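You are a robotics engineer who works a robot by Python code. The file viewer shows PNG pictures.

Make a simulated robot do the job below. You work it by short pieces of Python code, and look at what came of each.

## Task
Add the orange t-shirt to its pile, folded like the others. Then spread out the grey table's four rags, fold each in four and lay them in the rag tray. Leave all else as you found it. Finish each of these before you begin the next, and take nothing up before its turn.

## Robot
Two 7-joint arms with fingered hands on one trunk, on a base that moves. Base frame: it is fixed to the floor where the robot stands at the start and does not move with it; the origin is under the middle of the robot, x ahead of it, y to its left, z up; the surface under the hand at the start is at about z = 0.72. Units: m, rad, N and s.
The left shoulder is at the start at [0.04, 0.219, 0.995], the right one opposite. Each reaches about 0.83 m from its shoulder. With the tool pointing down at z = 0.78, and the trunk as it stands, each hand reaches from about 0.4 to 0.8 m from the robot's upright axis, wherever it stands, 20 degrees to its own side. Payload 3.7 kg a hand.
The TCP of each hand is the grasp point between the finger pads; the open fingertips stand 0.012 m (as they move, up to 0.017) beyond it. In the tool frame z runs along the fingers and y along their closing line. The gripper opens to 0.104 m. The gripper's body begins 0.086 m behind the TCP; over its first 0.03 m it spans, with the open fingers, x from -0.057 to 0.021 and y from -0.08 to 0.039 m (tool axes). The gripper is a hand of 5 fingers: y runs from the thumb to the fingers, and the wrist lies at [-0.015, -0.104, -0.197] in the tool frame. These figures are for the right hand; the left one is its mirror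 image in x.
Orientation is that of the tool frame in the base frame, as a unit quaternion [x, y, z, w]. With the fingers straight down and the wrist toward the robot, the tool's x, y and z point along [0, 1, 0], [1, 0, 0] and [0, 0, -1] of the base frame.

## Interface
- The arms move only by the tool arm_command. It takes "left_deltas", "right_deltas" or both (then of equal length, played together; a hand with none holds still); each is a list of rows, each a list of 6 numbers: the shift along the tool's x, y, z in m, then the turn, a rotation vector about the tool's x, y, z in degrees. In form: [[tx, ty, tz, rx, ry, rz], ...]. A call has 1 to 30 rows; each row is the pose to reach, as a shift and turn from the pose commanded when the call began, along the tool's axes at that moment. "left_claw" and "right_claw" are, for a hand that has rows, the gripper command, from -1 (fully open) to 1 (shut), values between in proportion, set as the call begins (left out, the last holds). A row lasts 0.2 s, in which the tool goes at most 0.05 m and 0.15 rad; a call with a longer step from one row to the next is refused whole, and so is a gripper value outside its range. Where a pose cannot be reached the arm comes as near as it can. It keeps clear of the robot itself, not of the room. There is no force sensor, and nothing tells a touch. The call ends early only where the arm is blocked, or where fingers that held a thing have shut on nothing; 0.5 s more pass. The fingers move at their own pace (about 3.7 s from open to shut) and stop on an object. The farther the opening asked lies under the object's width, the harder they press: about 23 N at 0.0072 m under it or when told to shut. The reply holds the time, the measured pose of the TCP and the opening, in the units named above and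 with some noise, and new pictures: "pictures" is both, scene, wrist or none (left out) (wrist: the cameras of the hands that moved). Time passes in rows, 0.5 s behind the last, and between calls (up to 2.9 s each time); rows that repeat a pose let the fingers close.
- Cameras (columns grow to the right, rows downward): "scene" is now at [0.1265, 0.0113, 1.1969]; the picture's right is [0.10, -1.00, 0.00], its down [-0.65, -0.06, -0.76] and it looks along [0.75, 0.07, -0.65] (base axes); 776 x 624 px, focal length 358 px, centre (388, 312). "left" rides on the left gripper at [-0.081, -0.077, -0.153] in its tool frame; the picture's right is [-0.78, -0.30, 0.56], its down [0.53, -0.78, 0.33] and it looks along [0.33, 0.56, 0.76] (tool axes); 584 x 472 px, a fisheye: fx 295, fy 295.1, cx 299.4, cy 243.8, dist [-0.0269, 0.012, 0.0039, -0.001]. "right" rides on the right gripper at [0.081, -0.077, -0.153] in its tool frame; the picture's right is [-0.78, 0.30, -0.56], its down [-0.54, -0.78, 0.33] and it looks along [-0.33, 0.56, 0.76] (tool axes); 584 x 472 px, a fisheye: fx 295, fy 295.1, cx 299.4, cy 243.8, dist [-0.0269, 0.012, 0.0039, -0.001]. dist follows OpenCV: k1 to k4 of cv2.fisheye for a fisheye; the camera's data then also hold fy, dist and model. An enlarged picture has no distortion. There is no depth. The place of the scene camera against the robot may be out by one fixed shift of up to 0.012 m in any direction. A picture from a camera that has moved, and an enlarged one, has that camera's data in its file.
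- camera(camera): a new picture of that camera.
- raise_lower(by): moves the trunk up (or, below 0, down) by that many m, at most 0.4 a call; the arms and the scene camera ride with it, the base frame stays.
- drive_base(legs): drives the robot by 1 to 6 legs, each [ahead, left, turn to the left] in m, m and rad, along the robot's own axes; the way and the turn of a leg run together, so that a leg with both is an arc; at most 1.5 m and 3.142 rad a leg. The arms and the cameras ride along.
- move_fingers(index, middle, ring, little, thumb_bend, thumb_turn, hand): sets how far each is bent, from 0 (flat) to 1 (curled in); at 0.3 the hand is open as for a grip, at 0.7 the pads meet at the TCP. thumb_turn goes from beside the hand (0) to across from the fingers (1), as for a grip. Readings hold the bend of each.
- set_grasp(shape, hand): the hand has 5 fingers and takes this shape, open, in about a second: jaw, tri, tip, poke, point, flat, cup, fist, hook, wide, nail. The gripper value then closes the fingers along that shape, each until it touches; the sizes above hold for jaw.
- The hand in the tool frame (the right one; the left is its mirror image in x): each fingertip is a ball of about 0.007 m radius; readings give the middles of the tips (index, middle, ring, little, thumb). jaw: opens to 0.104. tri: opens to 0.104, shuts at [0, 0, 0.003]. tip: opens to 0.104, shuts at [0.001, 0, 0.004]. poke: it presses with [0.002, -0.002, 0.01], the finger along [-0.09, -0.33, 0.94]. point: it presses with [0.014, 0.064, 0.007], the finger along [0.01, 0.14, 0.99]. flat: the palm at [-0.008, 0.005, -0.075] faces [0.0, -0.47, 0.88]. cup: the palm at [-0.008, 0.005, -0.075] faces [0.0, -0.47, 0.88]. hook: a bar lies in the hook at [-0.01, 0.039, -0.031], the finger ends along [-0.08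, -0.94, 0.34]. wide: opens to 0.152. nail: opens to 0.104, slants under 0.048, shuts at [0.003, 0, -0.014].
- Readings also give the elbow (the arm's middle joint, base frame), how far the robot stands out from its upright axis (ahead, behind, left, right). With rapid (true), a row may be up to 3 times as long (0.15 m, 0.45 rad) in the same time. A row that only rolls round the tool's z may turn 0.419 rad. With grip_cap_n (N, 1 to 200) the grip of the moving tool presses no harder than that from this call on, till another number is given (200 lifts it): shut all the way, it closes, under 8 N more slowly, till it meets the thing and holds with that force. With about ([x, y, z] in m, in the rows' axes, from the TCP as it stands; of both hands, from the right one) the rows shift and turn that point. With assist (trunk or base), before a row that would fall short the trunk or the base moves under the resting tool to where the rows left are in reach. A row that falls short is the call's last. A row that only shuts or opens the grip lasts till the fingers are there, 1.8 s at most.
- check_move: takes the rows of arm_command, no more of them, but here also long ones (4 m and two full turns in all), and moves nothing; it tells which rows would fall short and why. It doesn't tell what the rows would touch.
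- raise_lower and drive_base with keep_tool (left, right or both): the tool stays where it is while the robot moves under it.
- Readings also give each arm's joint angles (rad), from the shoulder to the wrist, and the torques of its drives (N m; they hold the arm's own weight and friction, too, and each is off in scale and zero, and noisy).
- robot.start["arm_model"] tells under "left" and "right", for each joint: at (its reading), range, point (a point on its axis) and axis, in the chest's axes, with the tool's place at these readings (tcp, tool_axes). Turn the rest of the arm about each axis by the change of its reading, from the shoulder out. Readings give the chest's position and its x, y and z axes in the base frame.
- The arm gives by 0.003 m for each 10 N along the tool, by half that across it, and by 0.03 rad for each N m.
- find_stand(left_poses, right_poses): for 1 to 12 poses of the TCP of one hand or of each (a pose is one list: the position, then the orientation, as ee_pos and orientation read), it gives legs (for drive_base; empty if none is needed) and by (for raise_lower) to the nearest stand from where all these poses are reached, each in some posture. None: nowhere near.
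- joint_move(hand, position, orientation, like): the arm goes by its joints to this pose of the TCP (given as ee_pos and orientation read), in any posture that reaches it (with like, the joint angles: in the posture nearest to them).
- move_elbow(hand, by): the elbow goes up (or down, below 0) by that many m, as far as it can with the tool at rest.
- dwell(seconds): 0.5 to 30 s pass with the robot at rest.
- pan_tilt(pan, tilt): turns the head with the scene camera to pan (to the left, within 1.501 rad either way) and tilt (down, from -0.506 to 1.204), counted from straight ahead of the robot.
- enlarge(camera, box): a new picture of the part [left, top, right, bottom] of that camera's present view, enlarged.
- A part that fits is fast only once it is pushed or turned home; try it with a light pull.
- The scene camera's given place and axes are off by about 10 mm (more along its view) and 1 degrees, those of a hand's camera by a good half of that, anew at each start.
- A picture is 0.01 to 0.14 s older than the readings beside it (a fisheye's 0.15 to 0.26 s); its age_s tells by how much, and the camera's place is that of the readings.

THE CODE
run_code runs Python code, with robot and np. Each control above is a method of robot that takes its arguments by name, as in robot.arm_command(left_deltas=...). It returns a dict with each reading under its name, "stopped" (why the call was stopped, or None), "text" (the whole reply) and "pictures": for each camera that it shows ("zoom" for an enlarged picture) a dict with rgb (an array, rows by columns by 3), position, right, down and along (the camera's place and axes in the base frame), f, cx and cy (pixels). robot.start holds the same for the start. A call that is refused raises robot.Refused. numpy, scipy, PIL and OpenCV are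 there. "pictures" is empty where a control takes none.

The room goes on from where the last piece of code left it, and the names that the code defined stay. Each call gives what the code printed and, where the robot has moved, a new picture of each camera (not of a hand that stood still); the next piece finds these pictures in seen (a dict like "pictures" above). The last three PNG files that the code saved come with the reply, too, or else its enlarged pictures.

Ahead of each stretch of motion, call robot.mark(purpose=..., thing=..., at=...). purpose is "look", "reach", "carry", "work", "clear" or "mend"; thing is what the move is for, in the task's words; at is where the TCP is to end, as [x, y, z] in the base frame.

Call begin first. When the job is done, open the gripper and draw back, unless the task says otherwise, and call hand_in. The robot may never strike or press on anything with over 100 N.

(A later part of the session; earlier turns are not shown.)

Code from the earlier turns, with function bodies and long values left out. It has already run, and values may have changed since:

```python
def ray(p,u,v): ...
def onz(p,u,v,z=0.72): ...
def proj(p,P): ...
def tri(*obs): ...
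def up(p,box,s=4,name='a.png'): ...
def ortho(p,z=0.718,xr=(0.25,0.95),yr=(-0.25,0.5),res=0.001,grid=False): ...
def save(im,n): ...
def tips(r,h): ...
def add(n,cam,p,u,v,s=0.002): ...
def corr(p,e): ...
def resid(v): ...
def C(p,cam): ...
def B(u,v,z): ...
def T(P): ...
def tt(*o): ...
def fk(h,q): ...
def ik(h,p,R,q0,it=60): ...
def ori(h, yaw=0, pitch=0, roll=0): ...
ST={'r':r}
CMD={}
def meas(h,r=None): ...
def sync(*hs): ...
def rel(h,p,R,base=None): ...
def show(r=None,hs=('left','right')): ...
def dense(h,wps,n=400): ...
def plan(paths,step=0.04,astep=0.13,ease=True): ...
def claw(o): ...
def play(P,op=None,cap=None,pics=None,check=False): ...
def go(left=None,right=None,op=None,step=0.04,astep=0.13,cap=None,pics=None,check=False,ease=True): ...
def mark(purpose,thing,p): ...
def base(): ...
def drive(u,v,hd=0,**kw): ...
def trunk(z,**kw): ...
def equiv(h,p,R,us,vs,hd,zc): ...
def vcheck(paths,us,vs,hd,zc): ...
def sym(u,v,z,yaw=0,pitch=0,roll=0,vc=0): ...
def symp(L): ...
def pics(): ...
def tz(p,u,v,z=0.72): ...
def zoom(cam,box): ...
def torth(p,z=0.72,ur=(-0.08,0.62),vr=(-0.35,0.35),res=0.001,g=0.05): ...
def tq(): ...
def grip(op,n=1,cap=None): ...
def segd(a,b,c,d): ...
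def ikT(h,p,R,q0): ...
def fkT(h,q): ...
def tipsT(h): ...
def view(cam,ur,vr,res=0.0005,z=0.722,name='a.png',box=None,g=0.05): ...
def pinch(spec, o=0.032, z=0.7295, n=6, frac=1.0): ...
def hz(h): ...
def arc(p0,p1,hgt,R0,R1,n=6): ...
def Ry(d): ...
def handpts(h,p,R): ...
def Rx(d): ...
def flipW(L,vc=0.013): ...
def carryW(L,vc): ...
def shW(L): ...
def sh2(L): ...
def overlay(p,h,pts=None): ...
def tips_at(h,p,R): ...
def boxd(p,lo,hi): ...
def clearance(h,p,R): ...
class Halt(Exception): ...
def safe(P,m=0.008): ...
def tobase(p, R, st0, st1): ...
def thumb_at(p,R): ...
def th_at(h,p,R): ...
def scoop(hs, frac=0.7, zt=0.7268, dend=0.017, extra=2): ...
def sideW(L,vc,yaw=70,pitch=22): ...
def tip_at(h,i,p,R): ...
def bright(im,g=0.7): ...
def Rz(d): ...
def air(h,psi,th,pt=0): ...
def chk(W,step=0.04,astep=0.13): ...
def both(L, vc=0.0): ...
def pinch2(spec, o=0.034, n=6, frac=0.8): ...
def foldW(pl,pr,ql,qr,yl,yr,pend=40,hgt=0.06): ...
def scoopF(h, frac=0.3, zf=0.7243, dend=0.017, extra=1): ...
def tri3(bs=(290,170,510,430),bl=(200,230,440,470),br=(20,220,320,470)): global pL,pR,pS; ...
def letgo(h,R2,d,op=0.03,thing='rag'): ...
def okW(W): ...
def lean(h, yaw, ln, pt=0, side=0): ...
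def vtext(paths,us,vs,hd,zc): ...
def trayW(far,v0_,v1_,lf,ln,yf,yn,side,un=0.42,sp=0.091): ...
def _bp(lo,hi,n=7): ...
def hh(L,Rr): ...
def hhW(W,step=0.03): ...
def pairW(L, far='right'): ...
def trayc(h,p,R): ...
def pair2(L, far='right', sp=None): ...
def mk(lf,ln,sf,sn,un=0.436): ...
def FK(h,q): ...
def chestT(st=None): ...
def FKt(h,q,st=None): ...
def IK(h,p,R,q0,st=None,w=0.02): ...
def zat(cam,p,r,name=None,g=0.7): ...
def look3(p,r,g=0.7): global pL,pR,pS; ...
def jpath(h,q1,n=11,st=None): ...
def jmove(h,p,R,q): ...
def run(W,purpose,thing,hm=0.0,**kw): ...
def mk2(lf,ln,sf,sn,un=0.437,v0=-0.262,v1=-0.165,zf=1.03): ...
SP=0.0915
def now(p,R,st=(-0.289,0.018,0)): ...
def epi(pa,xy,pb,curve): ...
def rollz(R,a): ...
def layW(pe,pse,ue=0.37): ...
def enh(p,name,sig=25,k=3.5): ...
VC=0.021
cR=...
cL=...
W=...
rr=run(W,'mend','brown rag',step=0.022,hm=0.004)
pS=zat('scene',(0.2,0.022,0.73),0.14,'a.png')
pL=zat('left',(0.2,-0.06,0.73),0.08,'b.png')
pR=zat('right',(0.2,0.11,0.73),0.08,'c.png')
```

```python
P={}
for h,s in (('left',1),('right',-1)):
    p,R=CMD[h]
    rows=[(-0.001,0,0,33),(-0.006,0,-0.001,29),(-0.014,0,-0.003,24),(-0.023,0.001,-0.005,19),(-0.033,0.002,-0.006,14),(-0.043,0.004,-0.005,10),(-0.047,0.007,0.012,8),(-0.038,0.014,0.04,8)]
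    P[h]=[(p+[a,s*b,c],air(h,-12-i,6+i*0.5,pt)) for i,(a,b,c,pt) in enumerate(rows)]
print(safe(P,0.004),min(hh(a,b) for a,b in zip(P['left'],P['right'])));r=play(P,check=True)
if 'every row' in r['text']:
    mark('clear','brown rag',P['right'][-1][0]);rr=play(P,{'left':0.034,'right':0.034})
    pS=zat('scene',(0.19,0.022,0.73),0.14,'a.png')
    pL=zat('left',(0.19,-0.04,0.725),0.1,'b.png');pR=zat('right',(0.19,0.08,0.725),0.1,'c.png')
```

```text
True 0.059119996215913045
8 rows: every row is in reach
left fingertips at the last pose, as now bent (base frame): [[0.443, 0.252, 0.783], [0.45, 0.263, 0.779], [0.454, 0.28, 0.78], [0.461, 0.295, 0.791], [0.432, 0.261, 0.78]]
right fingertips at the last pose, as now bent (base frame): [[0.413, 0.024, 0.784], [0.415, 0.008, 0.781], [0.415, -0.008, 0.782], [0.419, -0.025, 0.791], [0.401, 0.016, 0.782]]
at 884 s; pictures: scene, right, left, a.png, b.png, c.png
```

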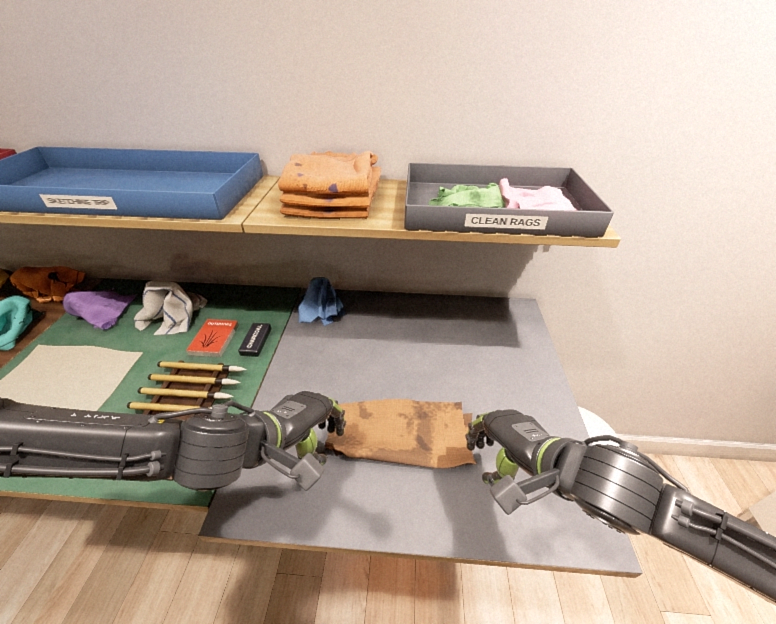

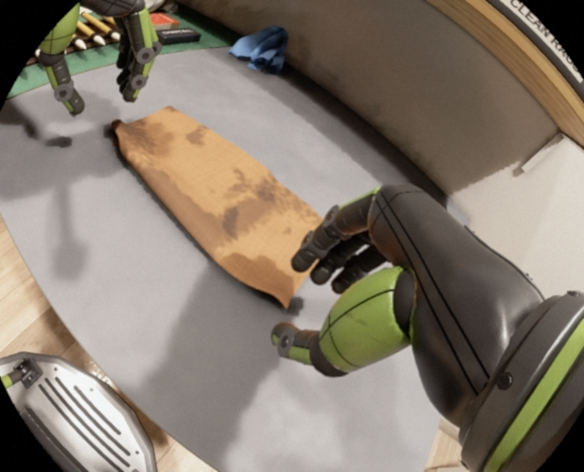

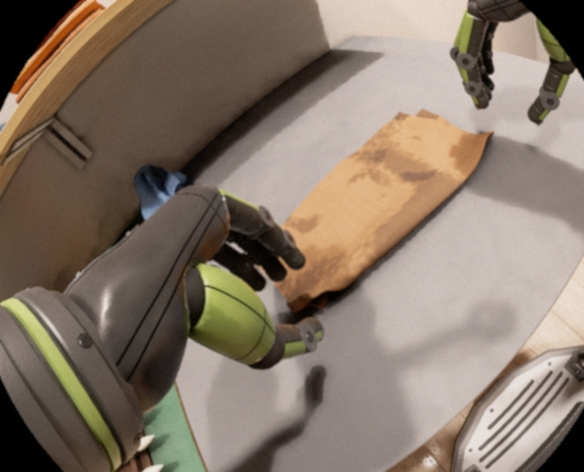

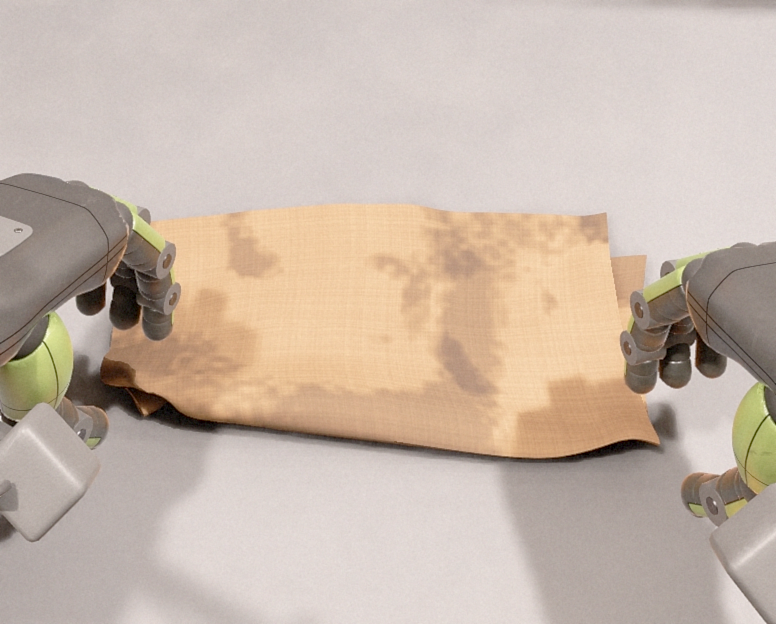

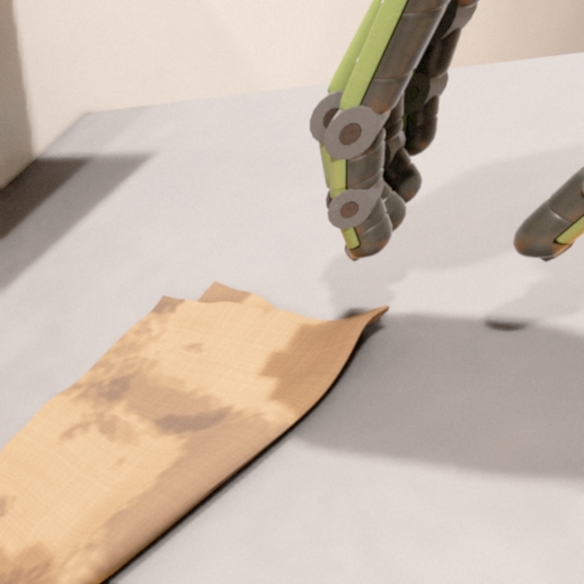

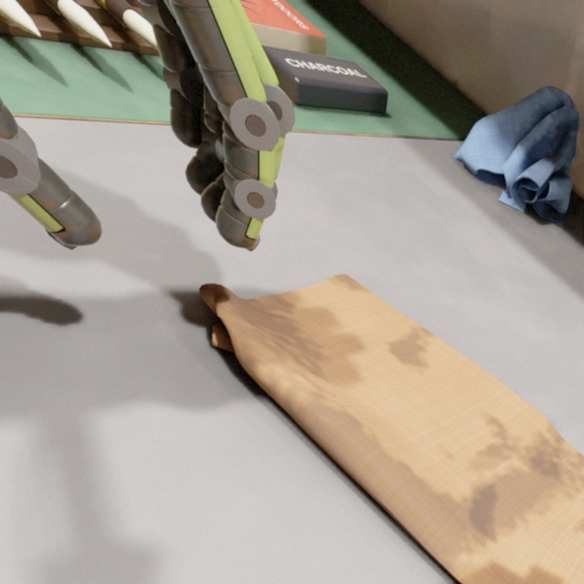

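```python
for n,xy,z in [('FM',(370,204),0.724),('FM2',(470,213),0.724),('FR',(606,213),0.724),('bR',(647,254),0.722),('creaseR',(660,446),0.728),('crease',(400,443),0.727),('crease',(340,435),0.727),('crease',(520,458),0.727),('crease',(200,420),0.727),('creaseL',(101,372),0.732),('creaseL2',(145,414),0.724)]: print(n,tz(pS,*xy,z))
print('FL',tz(pR,340,275,0.724))
print(SP)
for h in ('left','right'): print(CMD[h][0],ST['r'][h+'_joint angles'],T(np.array(ST['r'][h+'_elbow'])))
```

```text
FM [0.2585 0.0351 0.724 ]
FM2 [ 0.2569 -0.0182  0.724 ]
FR [ 0.2625 -0.0905  0.724 ]
bR [ 0.2399 -0.1101  0.722 ]
creaseR [ 0.1335 -0.1037  0.728 ]
crease [0.1264 0.0146 0.727 ]
crease [0.1282 0.0422 0.727 ]
crease [ 0.1235 -0.0399  0.727 ]
crease [0.1304 0.1074 0.727 ]
creaseL [0.1478 0.1568 0.732 ]
creaseL2 [0.1329 0.1338 0.724 ]
FL [0.2278 0.1597 0.724 ]
0.0915
[0.117 0.141 0.786] [1.412, 0.993, -1.981, 2.281, 0.298, -0.848, 1.564] [-0.0622  0.4902  1.0679]
[ 0.109 -0.099  0.786] [0.51, 0.908, -0.962, 2.309, 0.41, -1.1, 0.983] [-0.1347 -0.4441  0.93  ]
at 884 s; pictures: none, as the robot has not moved
```

```python
SP=0.089
RN=lean('left',90,2,1.2);RF=lean('right',90,-0.5,1.2)
gn=np.array([0.1405,0.026]);gf=np.array([0.1405+SP,0.027])
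W={'left':[((0.125,0.105,0.785),lean('left',55,3,4)),((0.138,0.045,0.77),lean('left',85,2,1.5)),((gn[0],gn[1],0.752),RN)],
   'right':[((0.19,-0.075,0.787),lean('right',55,1,4)),((0.228,-0.005,0.772),lean('right',85,-0.5,1.5)),((gf[0],gf[1],0.754),RF)]}
print(hhW(W));chk(W)
```

```text
[0.132 0.139 0.122 0.107 0.094 0.082 0.061 0.028 0.012 0.007 0.009 0.01 ]
11 True every row is in reach | left
at 884 s; pictures: scene
```

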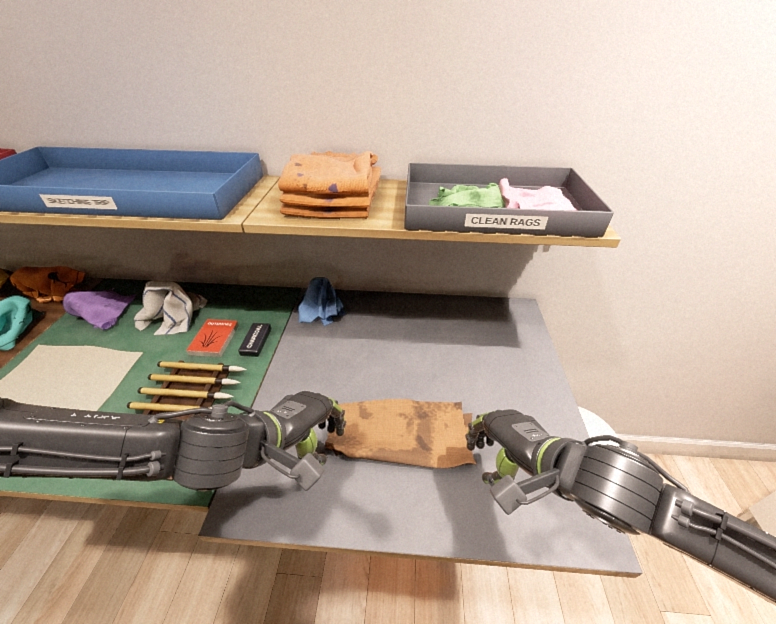

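```python
SP=0.0905
gn=np.array([0.1400,0.025]);gf=np.array([0.1400+SP,0.029])
W={'left':[((0.123,0.105,0.785),lean('left',55,3,4)),((0.135,0.045,0.77),lean('left',85,2,1.5)),((gn[0],gn[1],0.752),RN)],
   'right':[((0.192,-0.075,0.787),lean('right',55,1,4)),((0.231,-0.005,0.772),lean('right',85,-0.5,1.5)),((gf[0],gf[1],0.754),RF)]}
print(hhW(W))
rr=run(W,'reach','brown rag',op={'left':0.046,'right':0.046},hm=0.006)
print(tipsT('left'));print(tipsT('right'));print(rr['left_joint angles'],rr['right_joint angles'])
pS=zat('scene',(0.19,0.022,0.73),0.14,'a.png');pL=zat('left',(0.16,0.025,0.73),0.07,'b.png');pR=zat('right',(0.22,0.025,0.73),0.07,'c.png')
```

```text
[0.132 0.139 0.123 0.108 0.096 0.084 0.062 0.031 0.019 0.014 0.012 0.012]
[[ 0.1338 -0.0045  0.7481]
 [ 0.1498 -0.0053  0.7487]
 [ 0.1674 -0.0052  0.7537]
 [ 0.181  -0.0068  0.7648]
 [ 0.14    0.056   0.7482]]
[[ 0.2248  0.0593  0.7502]
 [ 0.2414  0.0585  0.7506]
 [ 0.2574  0.0588  0.7542]
 [ 0.2739  0.062   0.7661]
 [ 0.2312 -0.0023  0.7502]]
[1.834, 0.257, -2.517, 1.693, 0.009, 0.211, 1.496] [1.068, 0.291, -1.206, 1.175, 1.559, -1.108, -0.899]
at 887 s; pictures: scene, right, left, a.png, b.png, c.png
```

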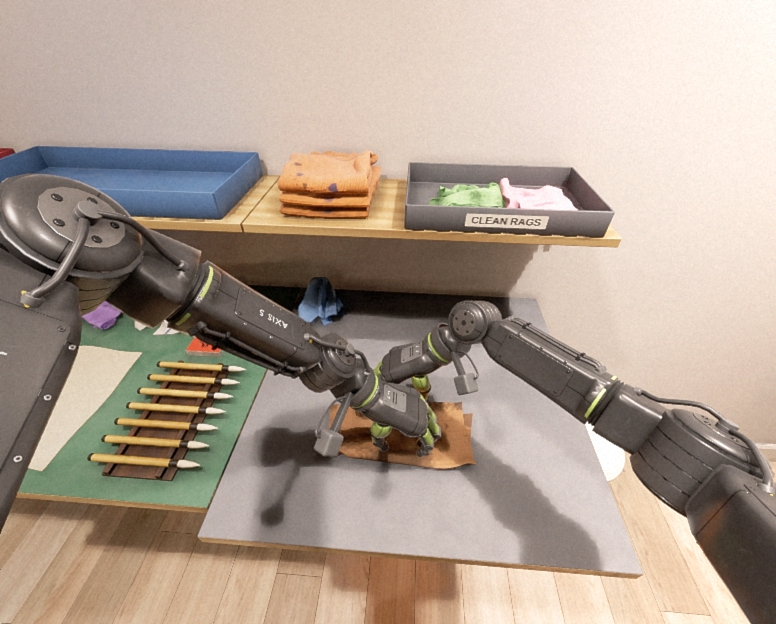

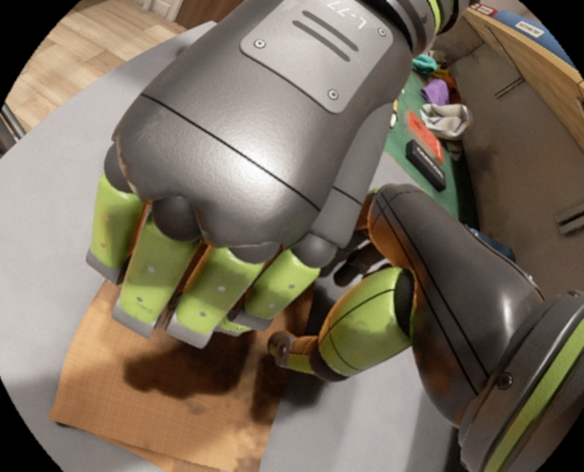

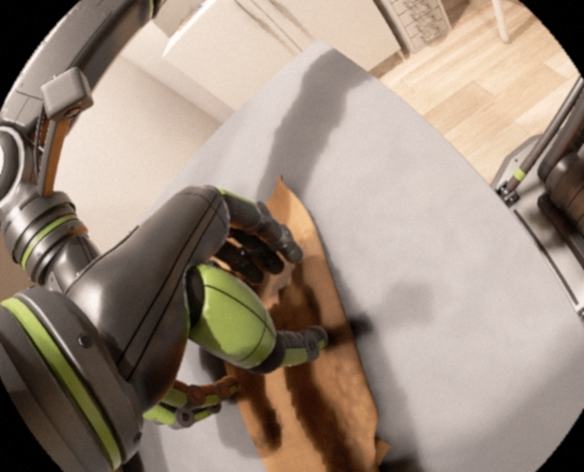

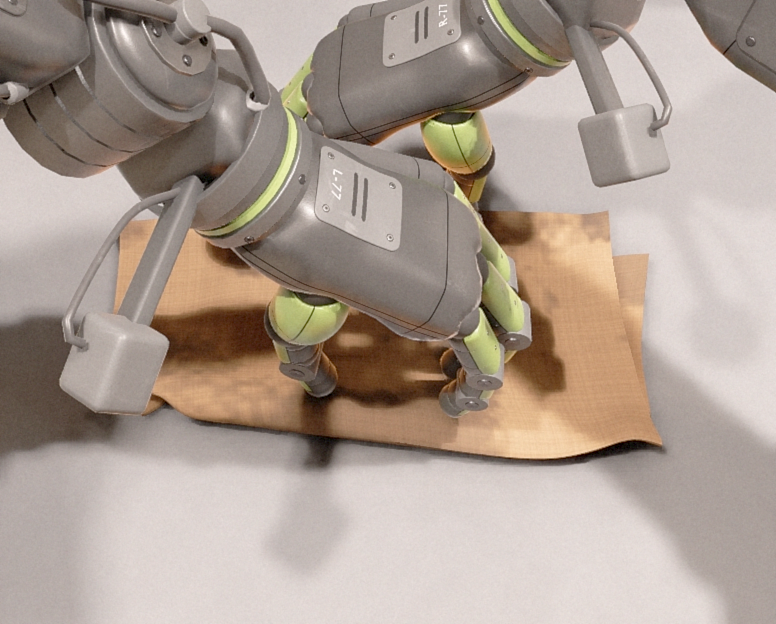

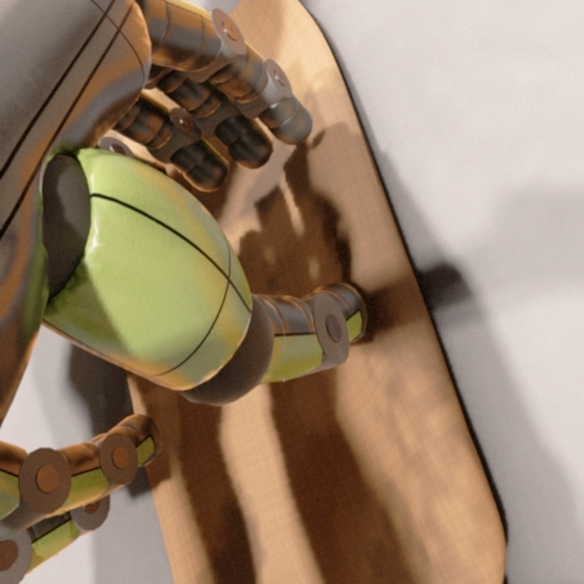

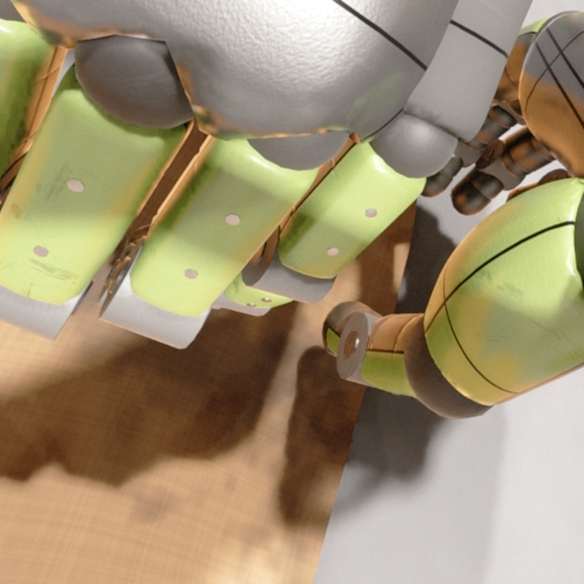

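```python
SP=0.0875
gn=np.array([0.1365,0.025]);gf=np.array([0.1365+SP,0.029])
P={h:[(np.r_[g,z+d],R) for d in (0.012,0.004,0)] for h,g,R,z in (('left',gn,RN,0.7282),('right',gf,RF,0.7308))}
print(min(hh(a,b) for a,b in zip(P['left'],P['right'])))
mark('reach','brown rag',P['right'][-1][0]);rr=play(P)
print({h:np.round((meas(h)[0]-CMD[h][0])*1000,1) for h in P})
print(tipsT('left'));print(tipsT('right'))
pS=zat('scene',(0.19,0.022,0.73),0.14,'a.png');pL=zat('left',(0.16,0.025,0.73),0.07,'b.png');pR=zat('right',(0.22,0.025,0.73),0.07,'c.png')
```

```text
0.008817410404227283
{'left': array([ 0.3, -0.6,  2.2]), 'right': array([-0. ,  0.1,  2.5])}
[[ 0.1309 -0.0052  0.7268]
 [ 0.1469 -0.0059  0.7275]
 [ 0.1646 -0.0059  0.7325]
 [ 0.1782 -0.0076  0.7436]
 [ 0.137   0.0563  0.727 ]]
[[ 0.218   0.0595  0.7296]
 [ 0.2346  0.0587  0.7301]
 [ 0.2506  0.059   0.7337]
 [ 0.267   0.0622  0.7456]
 [ 0.2239 -0.0026  0.73  ]]
at 888 s; pictures: scene, right, left, a.png, b.png, c.png
```

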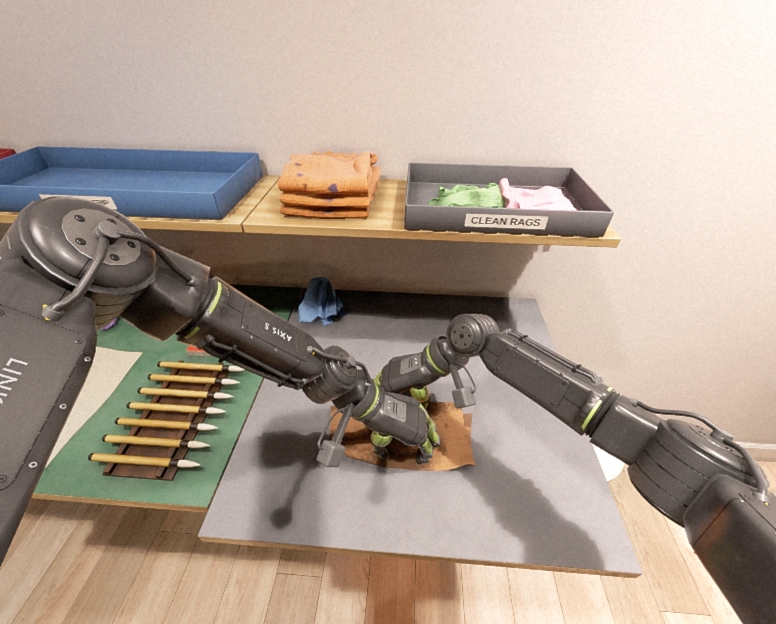

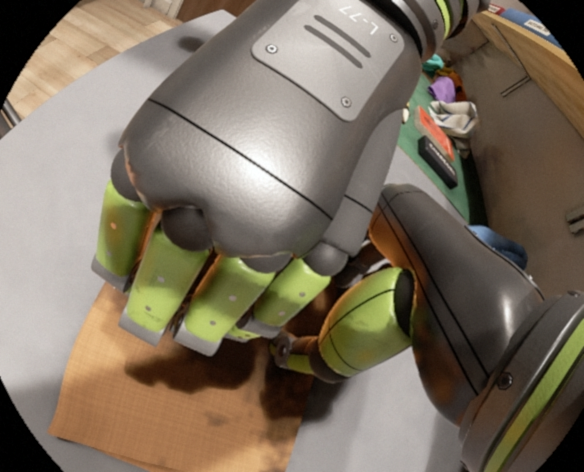

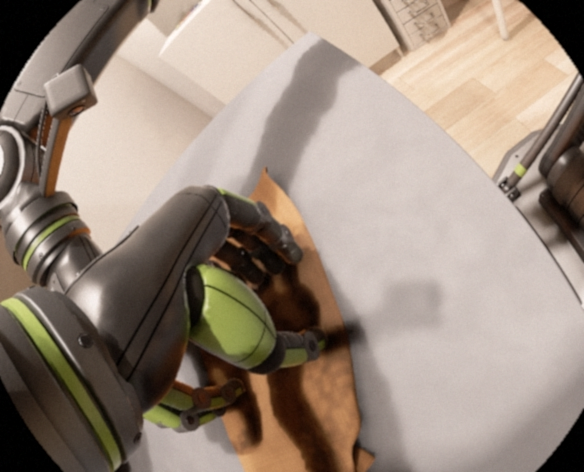

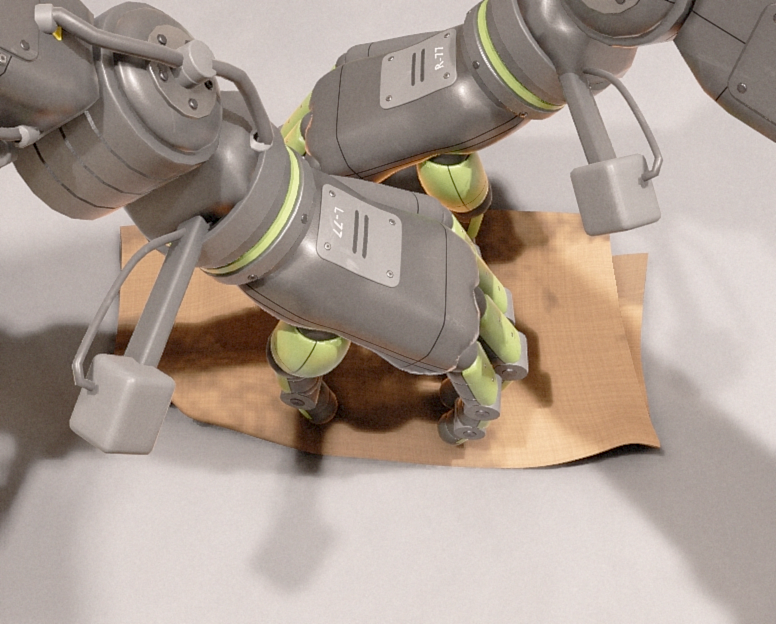

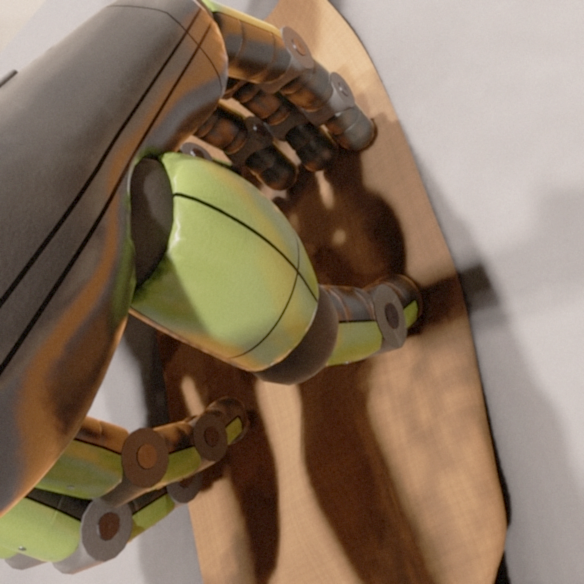

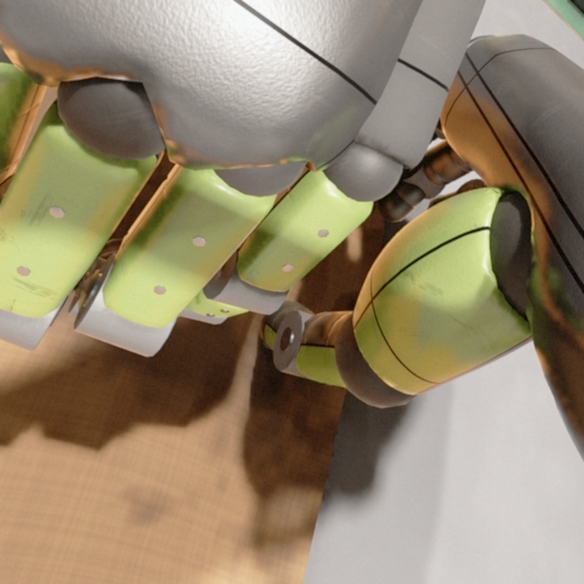

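```python
P={h:[(CMD[h][0]+[0,0,d],CMD[h][1]) for d in (0.0004,0.0005,0.0005,0.0005,0.0005,0.0003,0,0,0)] for h in ('left','right')}
rr=play(P,{'left':0,'right':0},cap=15)
print({h:np.round((meas(h)[0]-CMD[h][0])*1000,1) for h in P})
for h in ('left','right'): print(np.array(rr[h+'_fingertips'])[[0,1,4]],rr[h+'_opening'])
pS=zat('scene',(0.19,0.022,0.73),0.14,'a.png');pL=zat('left',(0.16,0.025,0.73),0.07,'b.png');pR=zat('right',(0.22,0.025,0.73),0.07,'c.png')
```

```text
{'left': array([ 1. , -0.6,  2. ]), 'right': array([0.4, 0.5, 2.9])}
[[-0.005   0.0017  0.0043]
 [ 0.0108  0.0025  0.0038]
 [ 0.0019 -0.0136  0.0026]] 0.0
[[ 0.0061  0.002   0.0053]
 [-0.0109  0.0028  0.0053]
 [-0.0005 -0.0128  0.0045]] 0.0
at 892 s; pictures: scene, right, left, a.png, b.png, c.png
```

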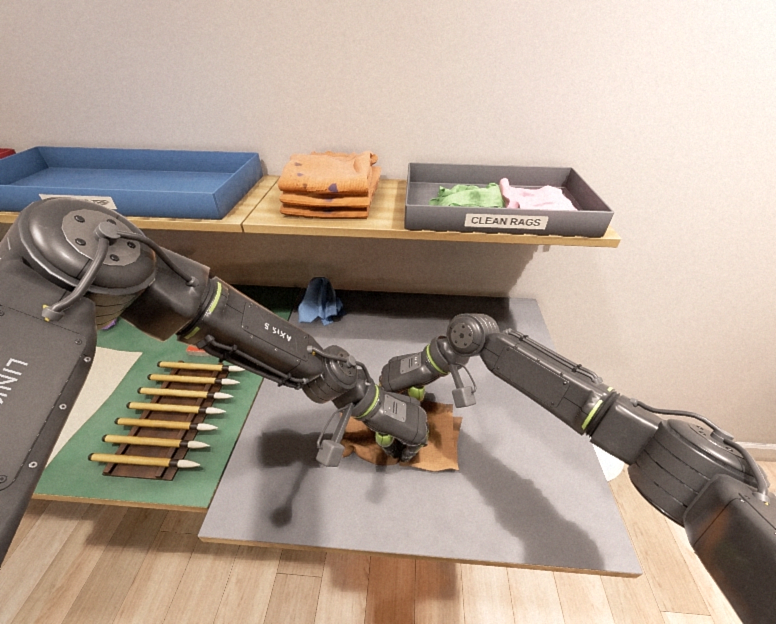

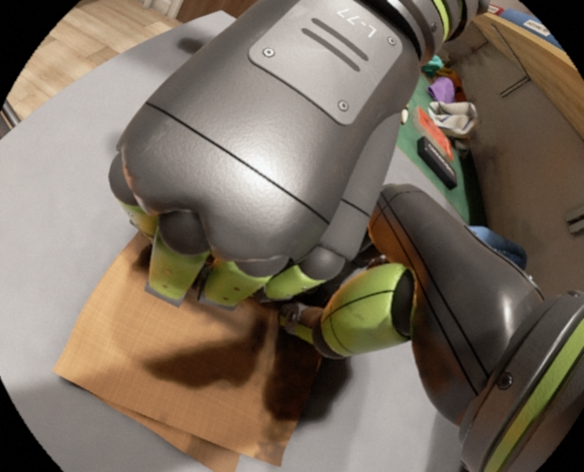

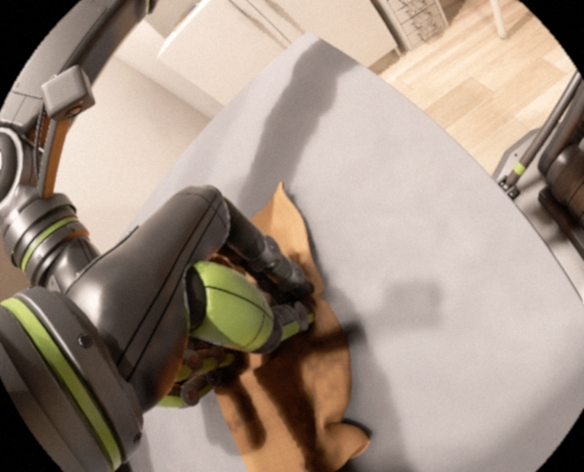

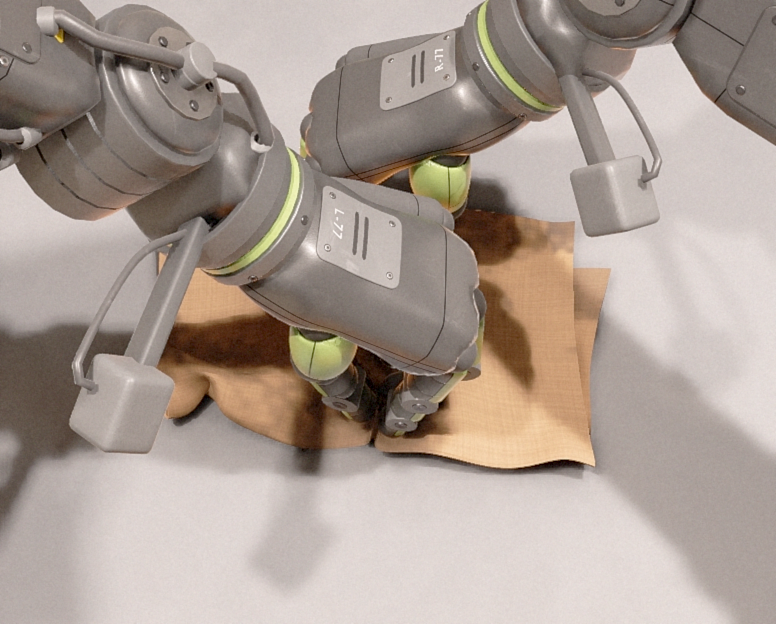

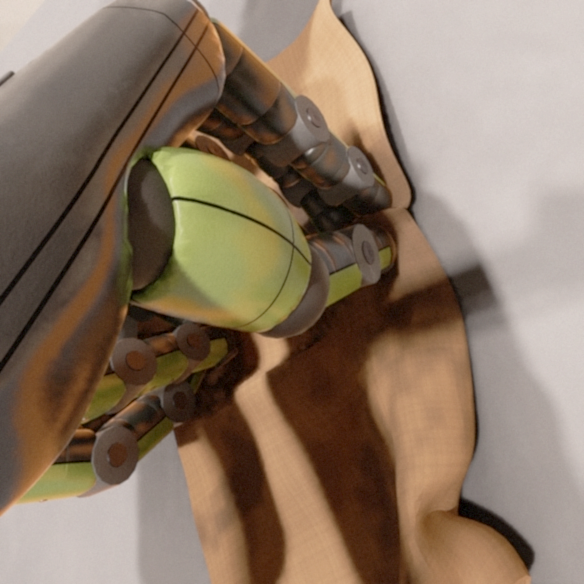

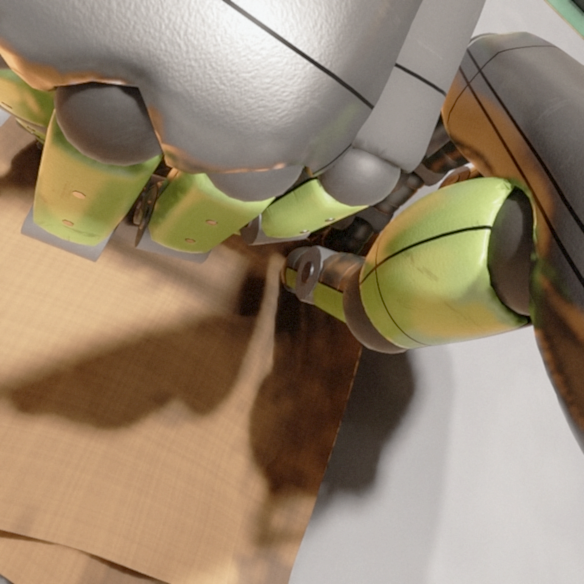

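```python
W=pair2([(0.1375,0.026,0.775,0,3,0,0,2),(0.15,0.02,0.90,5,13,-3,3,1),(0.16,0.0,1.075,10,20,-3,6,0)])
print(hhW(W));chk(W)
```

```text
[0.009 0.009 0.011 0.01  0.01  0.01  0.009 0.009 0.009 0.008 0.008 0.008]
9 True every row is in reach | left
at 892 s; pictures: scene
```

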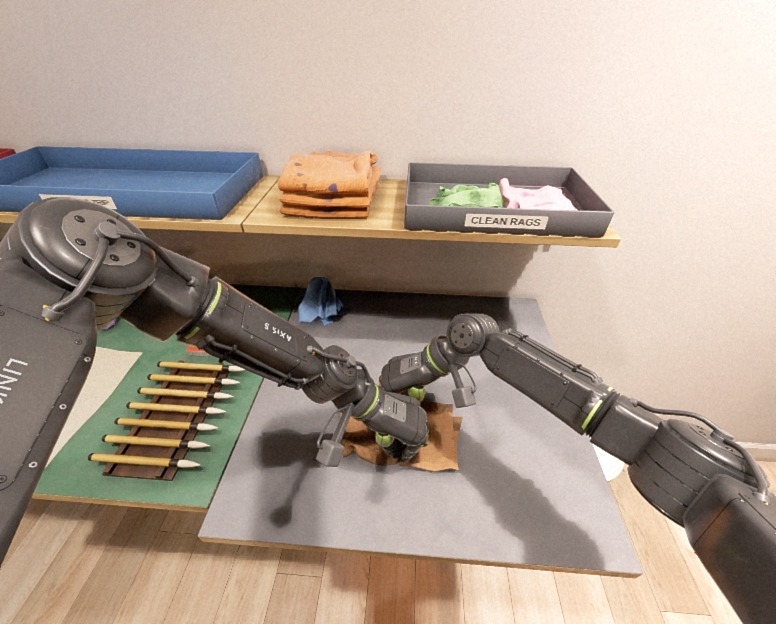

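```python
rr=run(W,'carry','brown rag',step=0.035,hm=0.005)
for h in ('left','right'): print(np.array(rr[h+'_fingertips'])[[0,1,4],1],rr[h+'_joint angles'])
look3((0.2,0.0,1.01),0.1)
```

```text
[ 0.0017  0.0025 -0.011 ] [2.646, 0.295, -2.461, 1.861, 0.105, 0.417, 1.751]
[ 0.002   0.0028 -0.0128] [1.588, 0.372, -1.021, 1.316, 1.728, -1.447, -0.651]
at 895 s; pictures: scene, right, left, a.png, b.png, c.png
```

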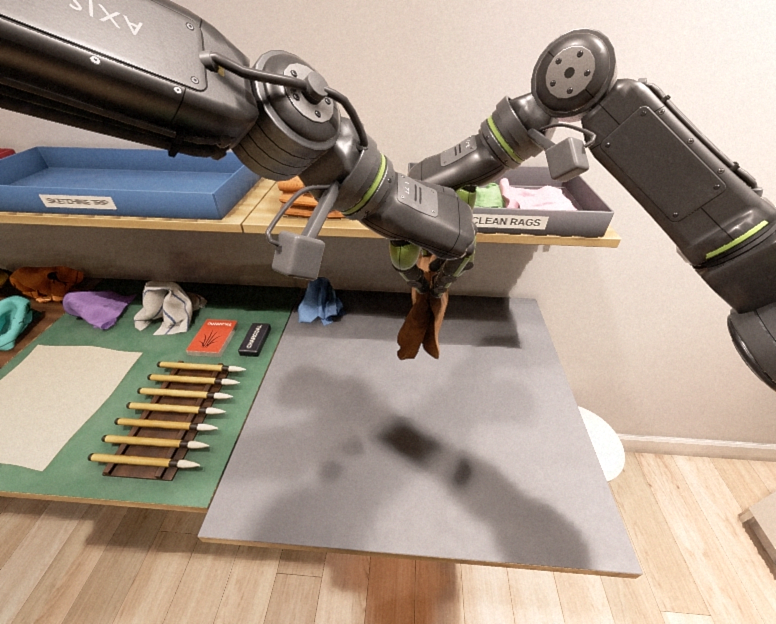

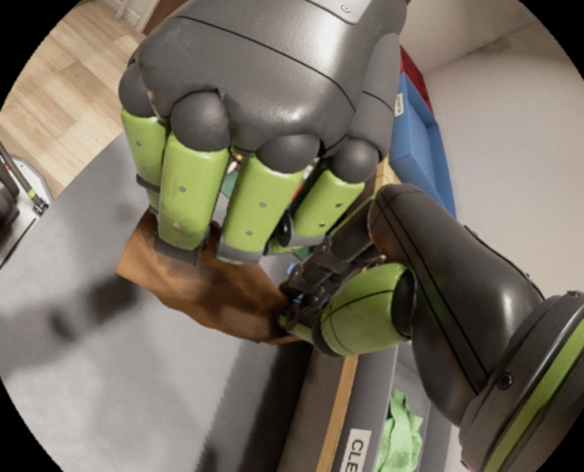

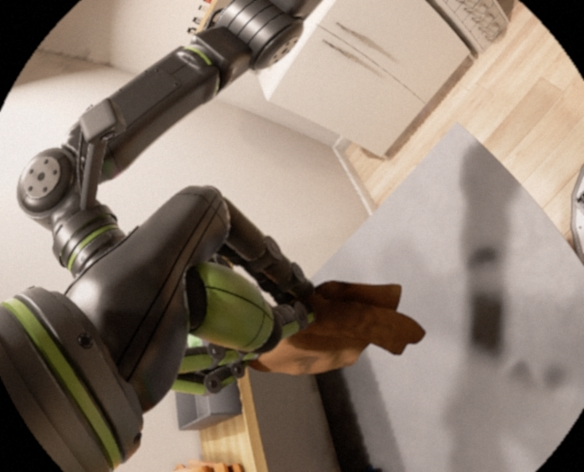

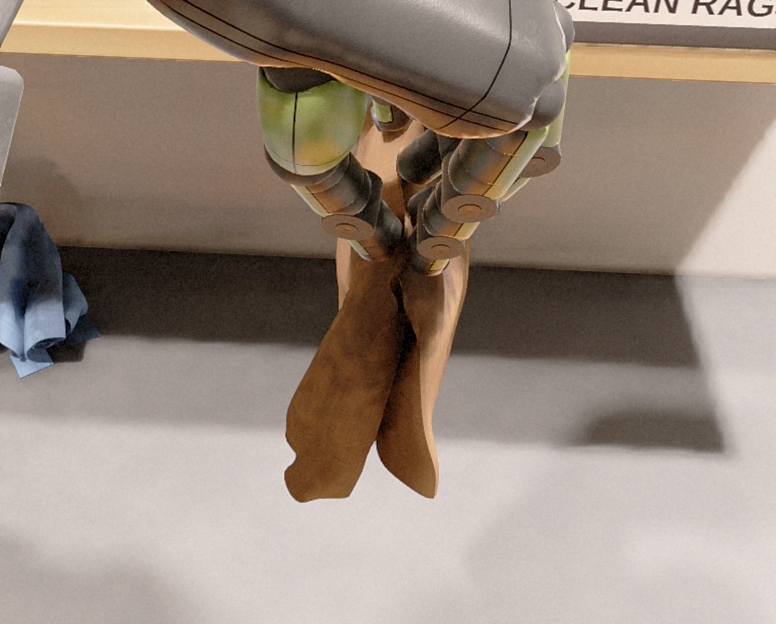

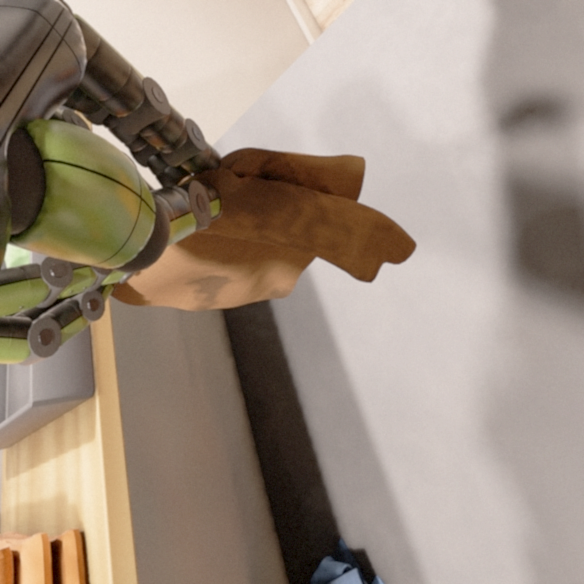

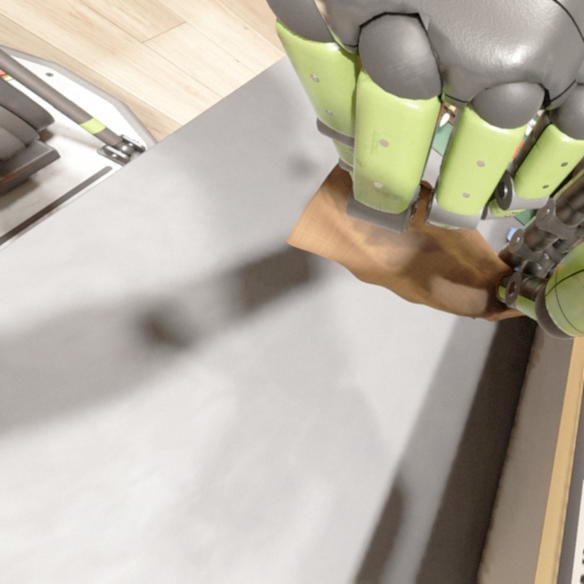

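```python
mark('carry','brown rag',(0.24,-0.09,1.2))
rr=trunk(1.23)
rr=drive(-0.19,-0.215,18)
for h in ('left','right'): print(CMD[h][0],np.array(rr[h+'_fingertips'])[[0,1,4],1],rr[h+'_joint angles'])
pS=zat('scene',(0.49,-0.17,1.05),0.17,'a.png')
```

```text
trunk [0.0318, 0.1707, 1.2299] None
base [-0.189 -0.217 17.989] None
[ 0.2409 -0.0938  1.1984] [ 0.0017  0.0025 -0.011 ] [2.648, 0.295, -2.463, 1.866, 0.108, 0.415, 1.747]
[ 0.3233 -0.0673  1.2015] [ 0.002   0.0028 -0.0133] [1.588, 0.375, -1.023, 1.321, 1.726, -1.445, -0.646]
at 900 s; pictures: scene, right, left, a.png
```

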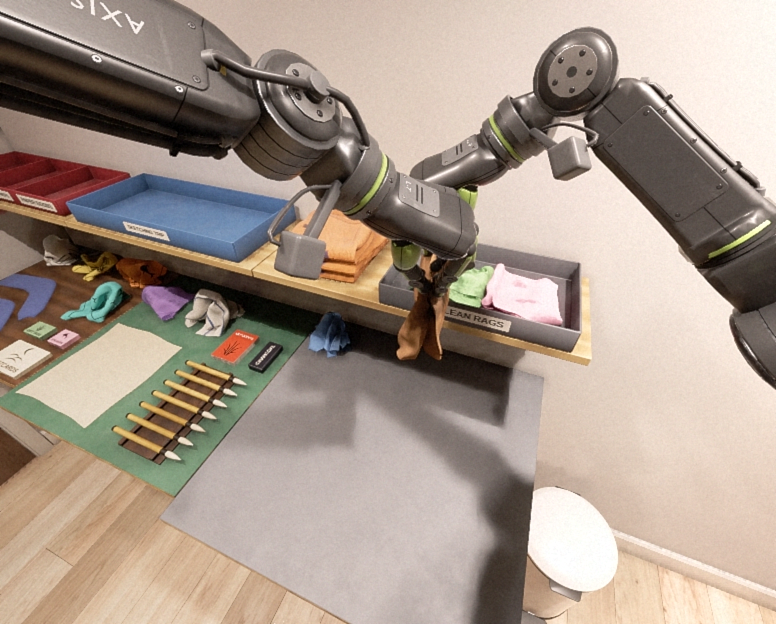

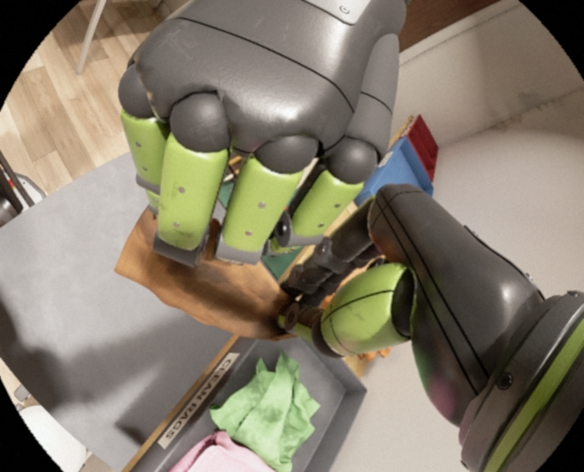

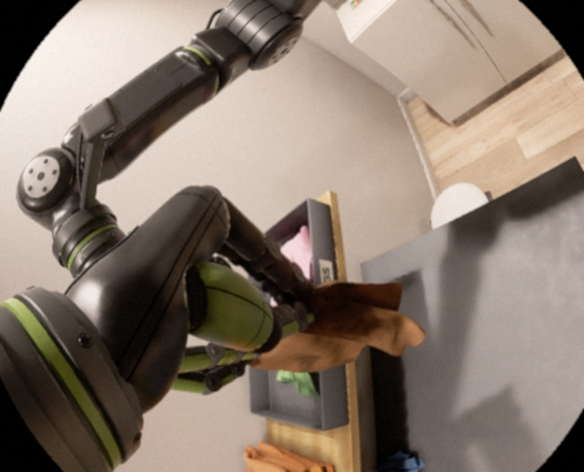

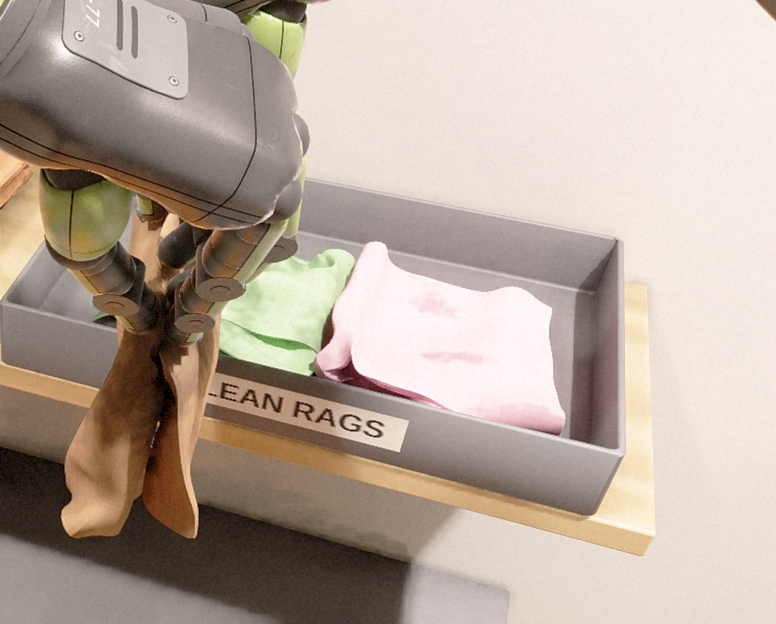

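```python
for n,xy,z in [('rimNR',(623,453),1.07),('rimFR',(622,238),1.07),('rimNL',(2,302),1.07),('pNR',(563,430),1.045),('pFR',(551,305),1.04),('pFL',(376,242),1.055),('pNL',(320,365),1.055)]: print(n,tz(pS,*xy,z))
pl=C(seen['left'],'left');pr=C(seen['right'],'right')
print('right half near corner',tt((pS,195,537),(pl,401,286)),tt((pS,195,537),(pr,115,269)))
print('left half tip',tt((pS,75,537),(pl,424,335)))
print('pink near right',tt((pS,563,430),(pl,305,228)))
def layT(zt,v0=-0.322):
    return pair2([(0.33,-0.24,1.2,12,22,-3,10,9),(0.425,-0.305,1.197,14,24,-3,14,1),(0.438,v0,1.165,14,24,-2,18,0),(0.438,-0.27,1.155,14,24,2,24,0),(0.438,-0.222,1.135,14,24,5,28,0),(0.438,-0.187,1.108,14,24,6,28,0),(0.438,-0.163,zt,14,24,6,24,0)])
W=layT(1.078);print(hhW(W));chk(W)
```

```text
rimNR [ 0.3878 -0.2912  1.07  ]
rimFR [ 0.5953 -0.2913  1.07  ]
rimNL [0.3865 0.0358 1.07  ]
pNR [ 0.4263 -0.2701  1.045 ]
pFR [ 0.5512 -0.2606  1.04  ]
pFL [ 0.5569 -0.1506  1.055 ]
pNL [ 0.4186 -0.1412  1.055 ]
right half near corner (array([ 0.2451, -0.1148,  1.0796]), array([0.0016, 0.0016])) (array([ 0.2343, -0.1151,  1.0947]), array([0.0024, 0.0024]))
left half tip (array([ 0.2288, -0.0655,  1.076 ]), array([0.0014, 0.0014]))
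pink near right (array([ 0.4443, -0.2734,  1.0334]), array([0.0019, 0.0019]))
[0.007 0.007 0.007 0.007 0.007 0.006 0.006 0.006 0.005 0.005 0.004 0.004
 0.003 0.003 0.003 0.003 0.003 0.003 0.003 0.004]
14 True left hand would fall short: row 9 (row 9: joint 2 at its end (1 is at the shoulder); short by 0.03 m and 0.052 rad; another posture of the arm reaches the last pose; with assist the robot looks for a place from which the rows are in reach) | left
at 901 s; pictures: scene
```

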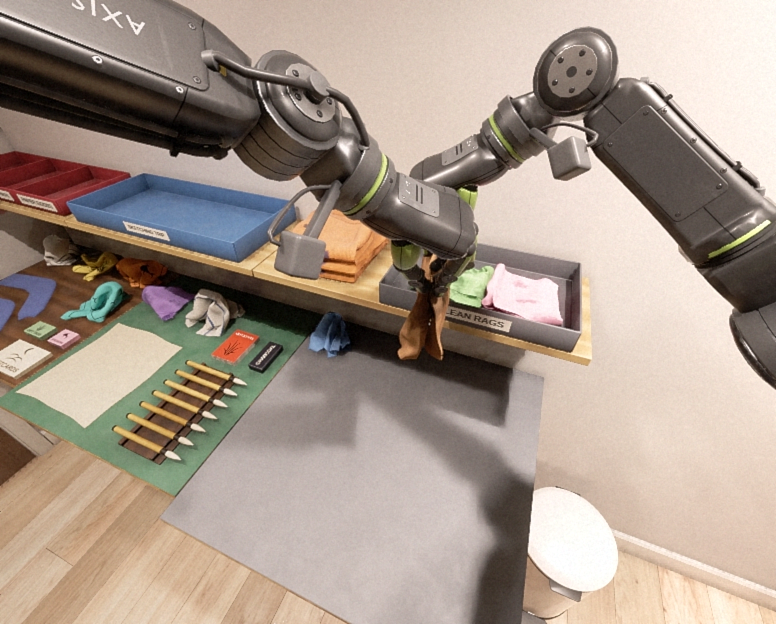

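```python
def layT(zt,v0=-0.312,sn=36,az=0,ln=26):
    return pair2([(0.33,-0.23,1.205,12,23,0,20,10),(0.425,v0+0.01,1.2,14,ln,4,sn-2,az+2),(0.438,v0,1.172,14,ln,6,sn,az),(0.438,-0.265,1.16,14,ln,7,sn-1,az/2),(0.438,-0.22,1.14,14,ln,7,32,0),(0.438,-0.185,1.112,14,ln,7,29,0),(0.438,-0.16,zt,14,ln,6,24,0)],sp=0.089)
for v0,sn in ((-0.312,36),(-0.312,42),(-0.305,36)):
    W=layT(1.078,v0,sn);print(v0,sn,hhW(W).min());chk(W)
```

```text
-0.312 36 0.003
14 True every row is in reach | left 
-0.312 42 0.002
14 True every row is in reach | left 
-0.305 36 0.003
13 True every row is in reach | left
at 901 s; pictures: scene
```

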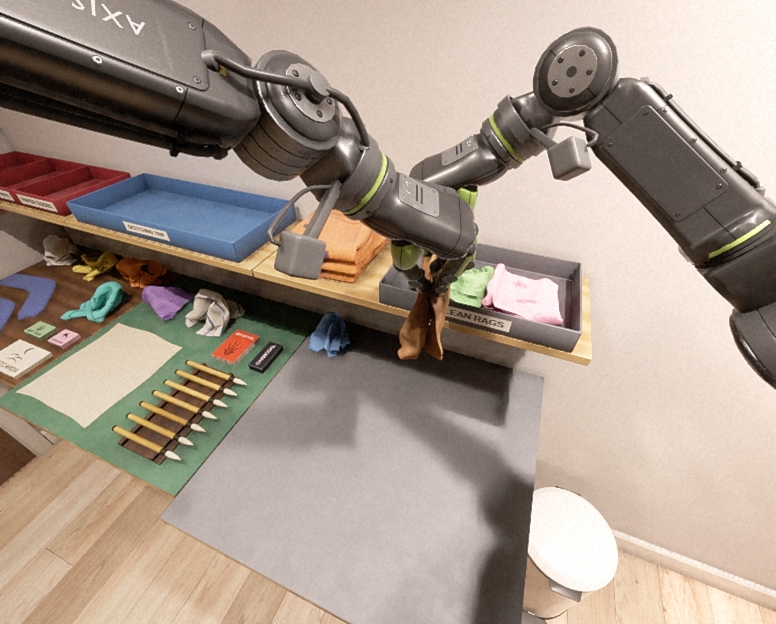

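```python
for lf,ln in ((14,24),(14,26),(12,26),(12,22),(10,24),(16,26),(14,20)):
    print(lf,ln,[round(hh(*[pair2([(0.438,-0.2,1.1,lf,ln,sf,sn,0)],sp=0.09)[h][0] for h in ('left','right')]),4) for sf,sn in ((6,36),(6,30),(6,24),(0,36),(0,24),(12,36),(12,24),(18,36))])
```

```text
14 24 [np.float64(0.0036), np.float64(0.0049), np.float64(0.0062), np.float64(0.0025), np.float64(0.0049), np.float64(0.0049), np.float64(0.0077), np.float64(0.0062)]
14 26 [np.float64(0.0036), np.float64(0.0049), np.float64(0.0062), np.float64(0.0025), np.float64(0.0049), np.float64(0.0049), np.float64(0.0076), np.float64(0.0062)]
12 26 [np.float64(0.0053), np.float64(0.0064), np.float64(0.0075), np.float64(0.0044), np.float64(0.0064), np.float64(0.0064), np.float64(0.0088), np.float64(0.0075)]
12 22 [np.float64(0.0052), np.float64(0.0063), np.float64(0.0075), np.float64(0.0042), np.float64(0.0063), np.float64(0.0063), np.float64(0.0087), np.float64(0.0075)]
10 24 [np.float64(0.0068), np.float64(0.0077), np.float64(0.0087), np.float64(0.006), np.float64(0.0077), np.float64(0.0077), np.float64(0.0097), np.float64(0.0087)]
16 26 [np.float64(0.0019), np.float64(0.0033), np.float64(0.0049), np.float64(0.0007), np.float64(0.0034), np.float64(0.0033), np.float64(0.0065), np.float64(0.0049)]
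14 20 [np.float64(0.0037), np.float64(0.005), np.float64(0.0064), np.float64(0.0025), np.float64(0.005), np.float64(0.005), np.float64(0.0079), np.float64(0.0064)]
at 901 s; pictures: none, as the robot has not moved
```

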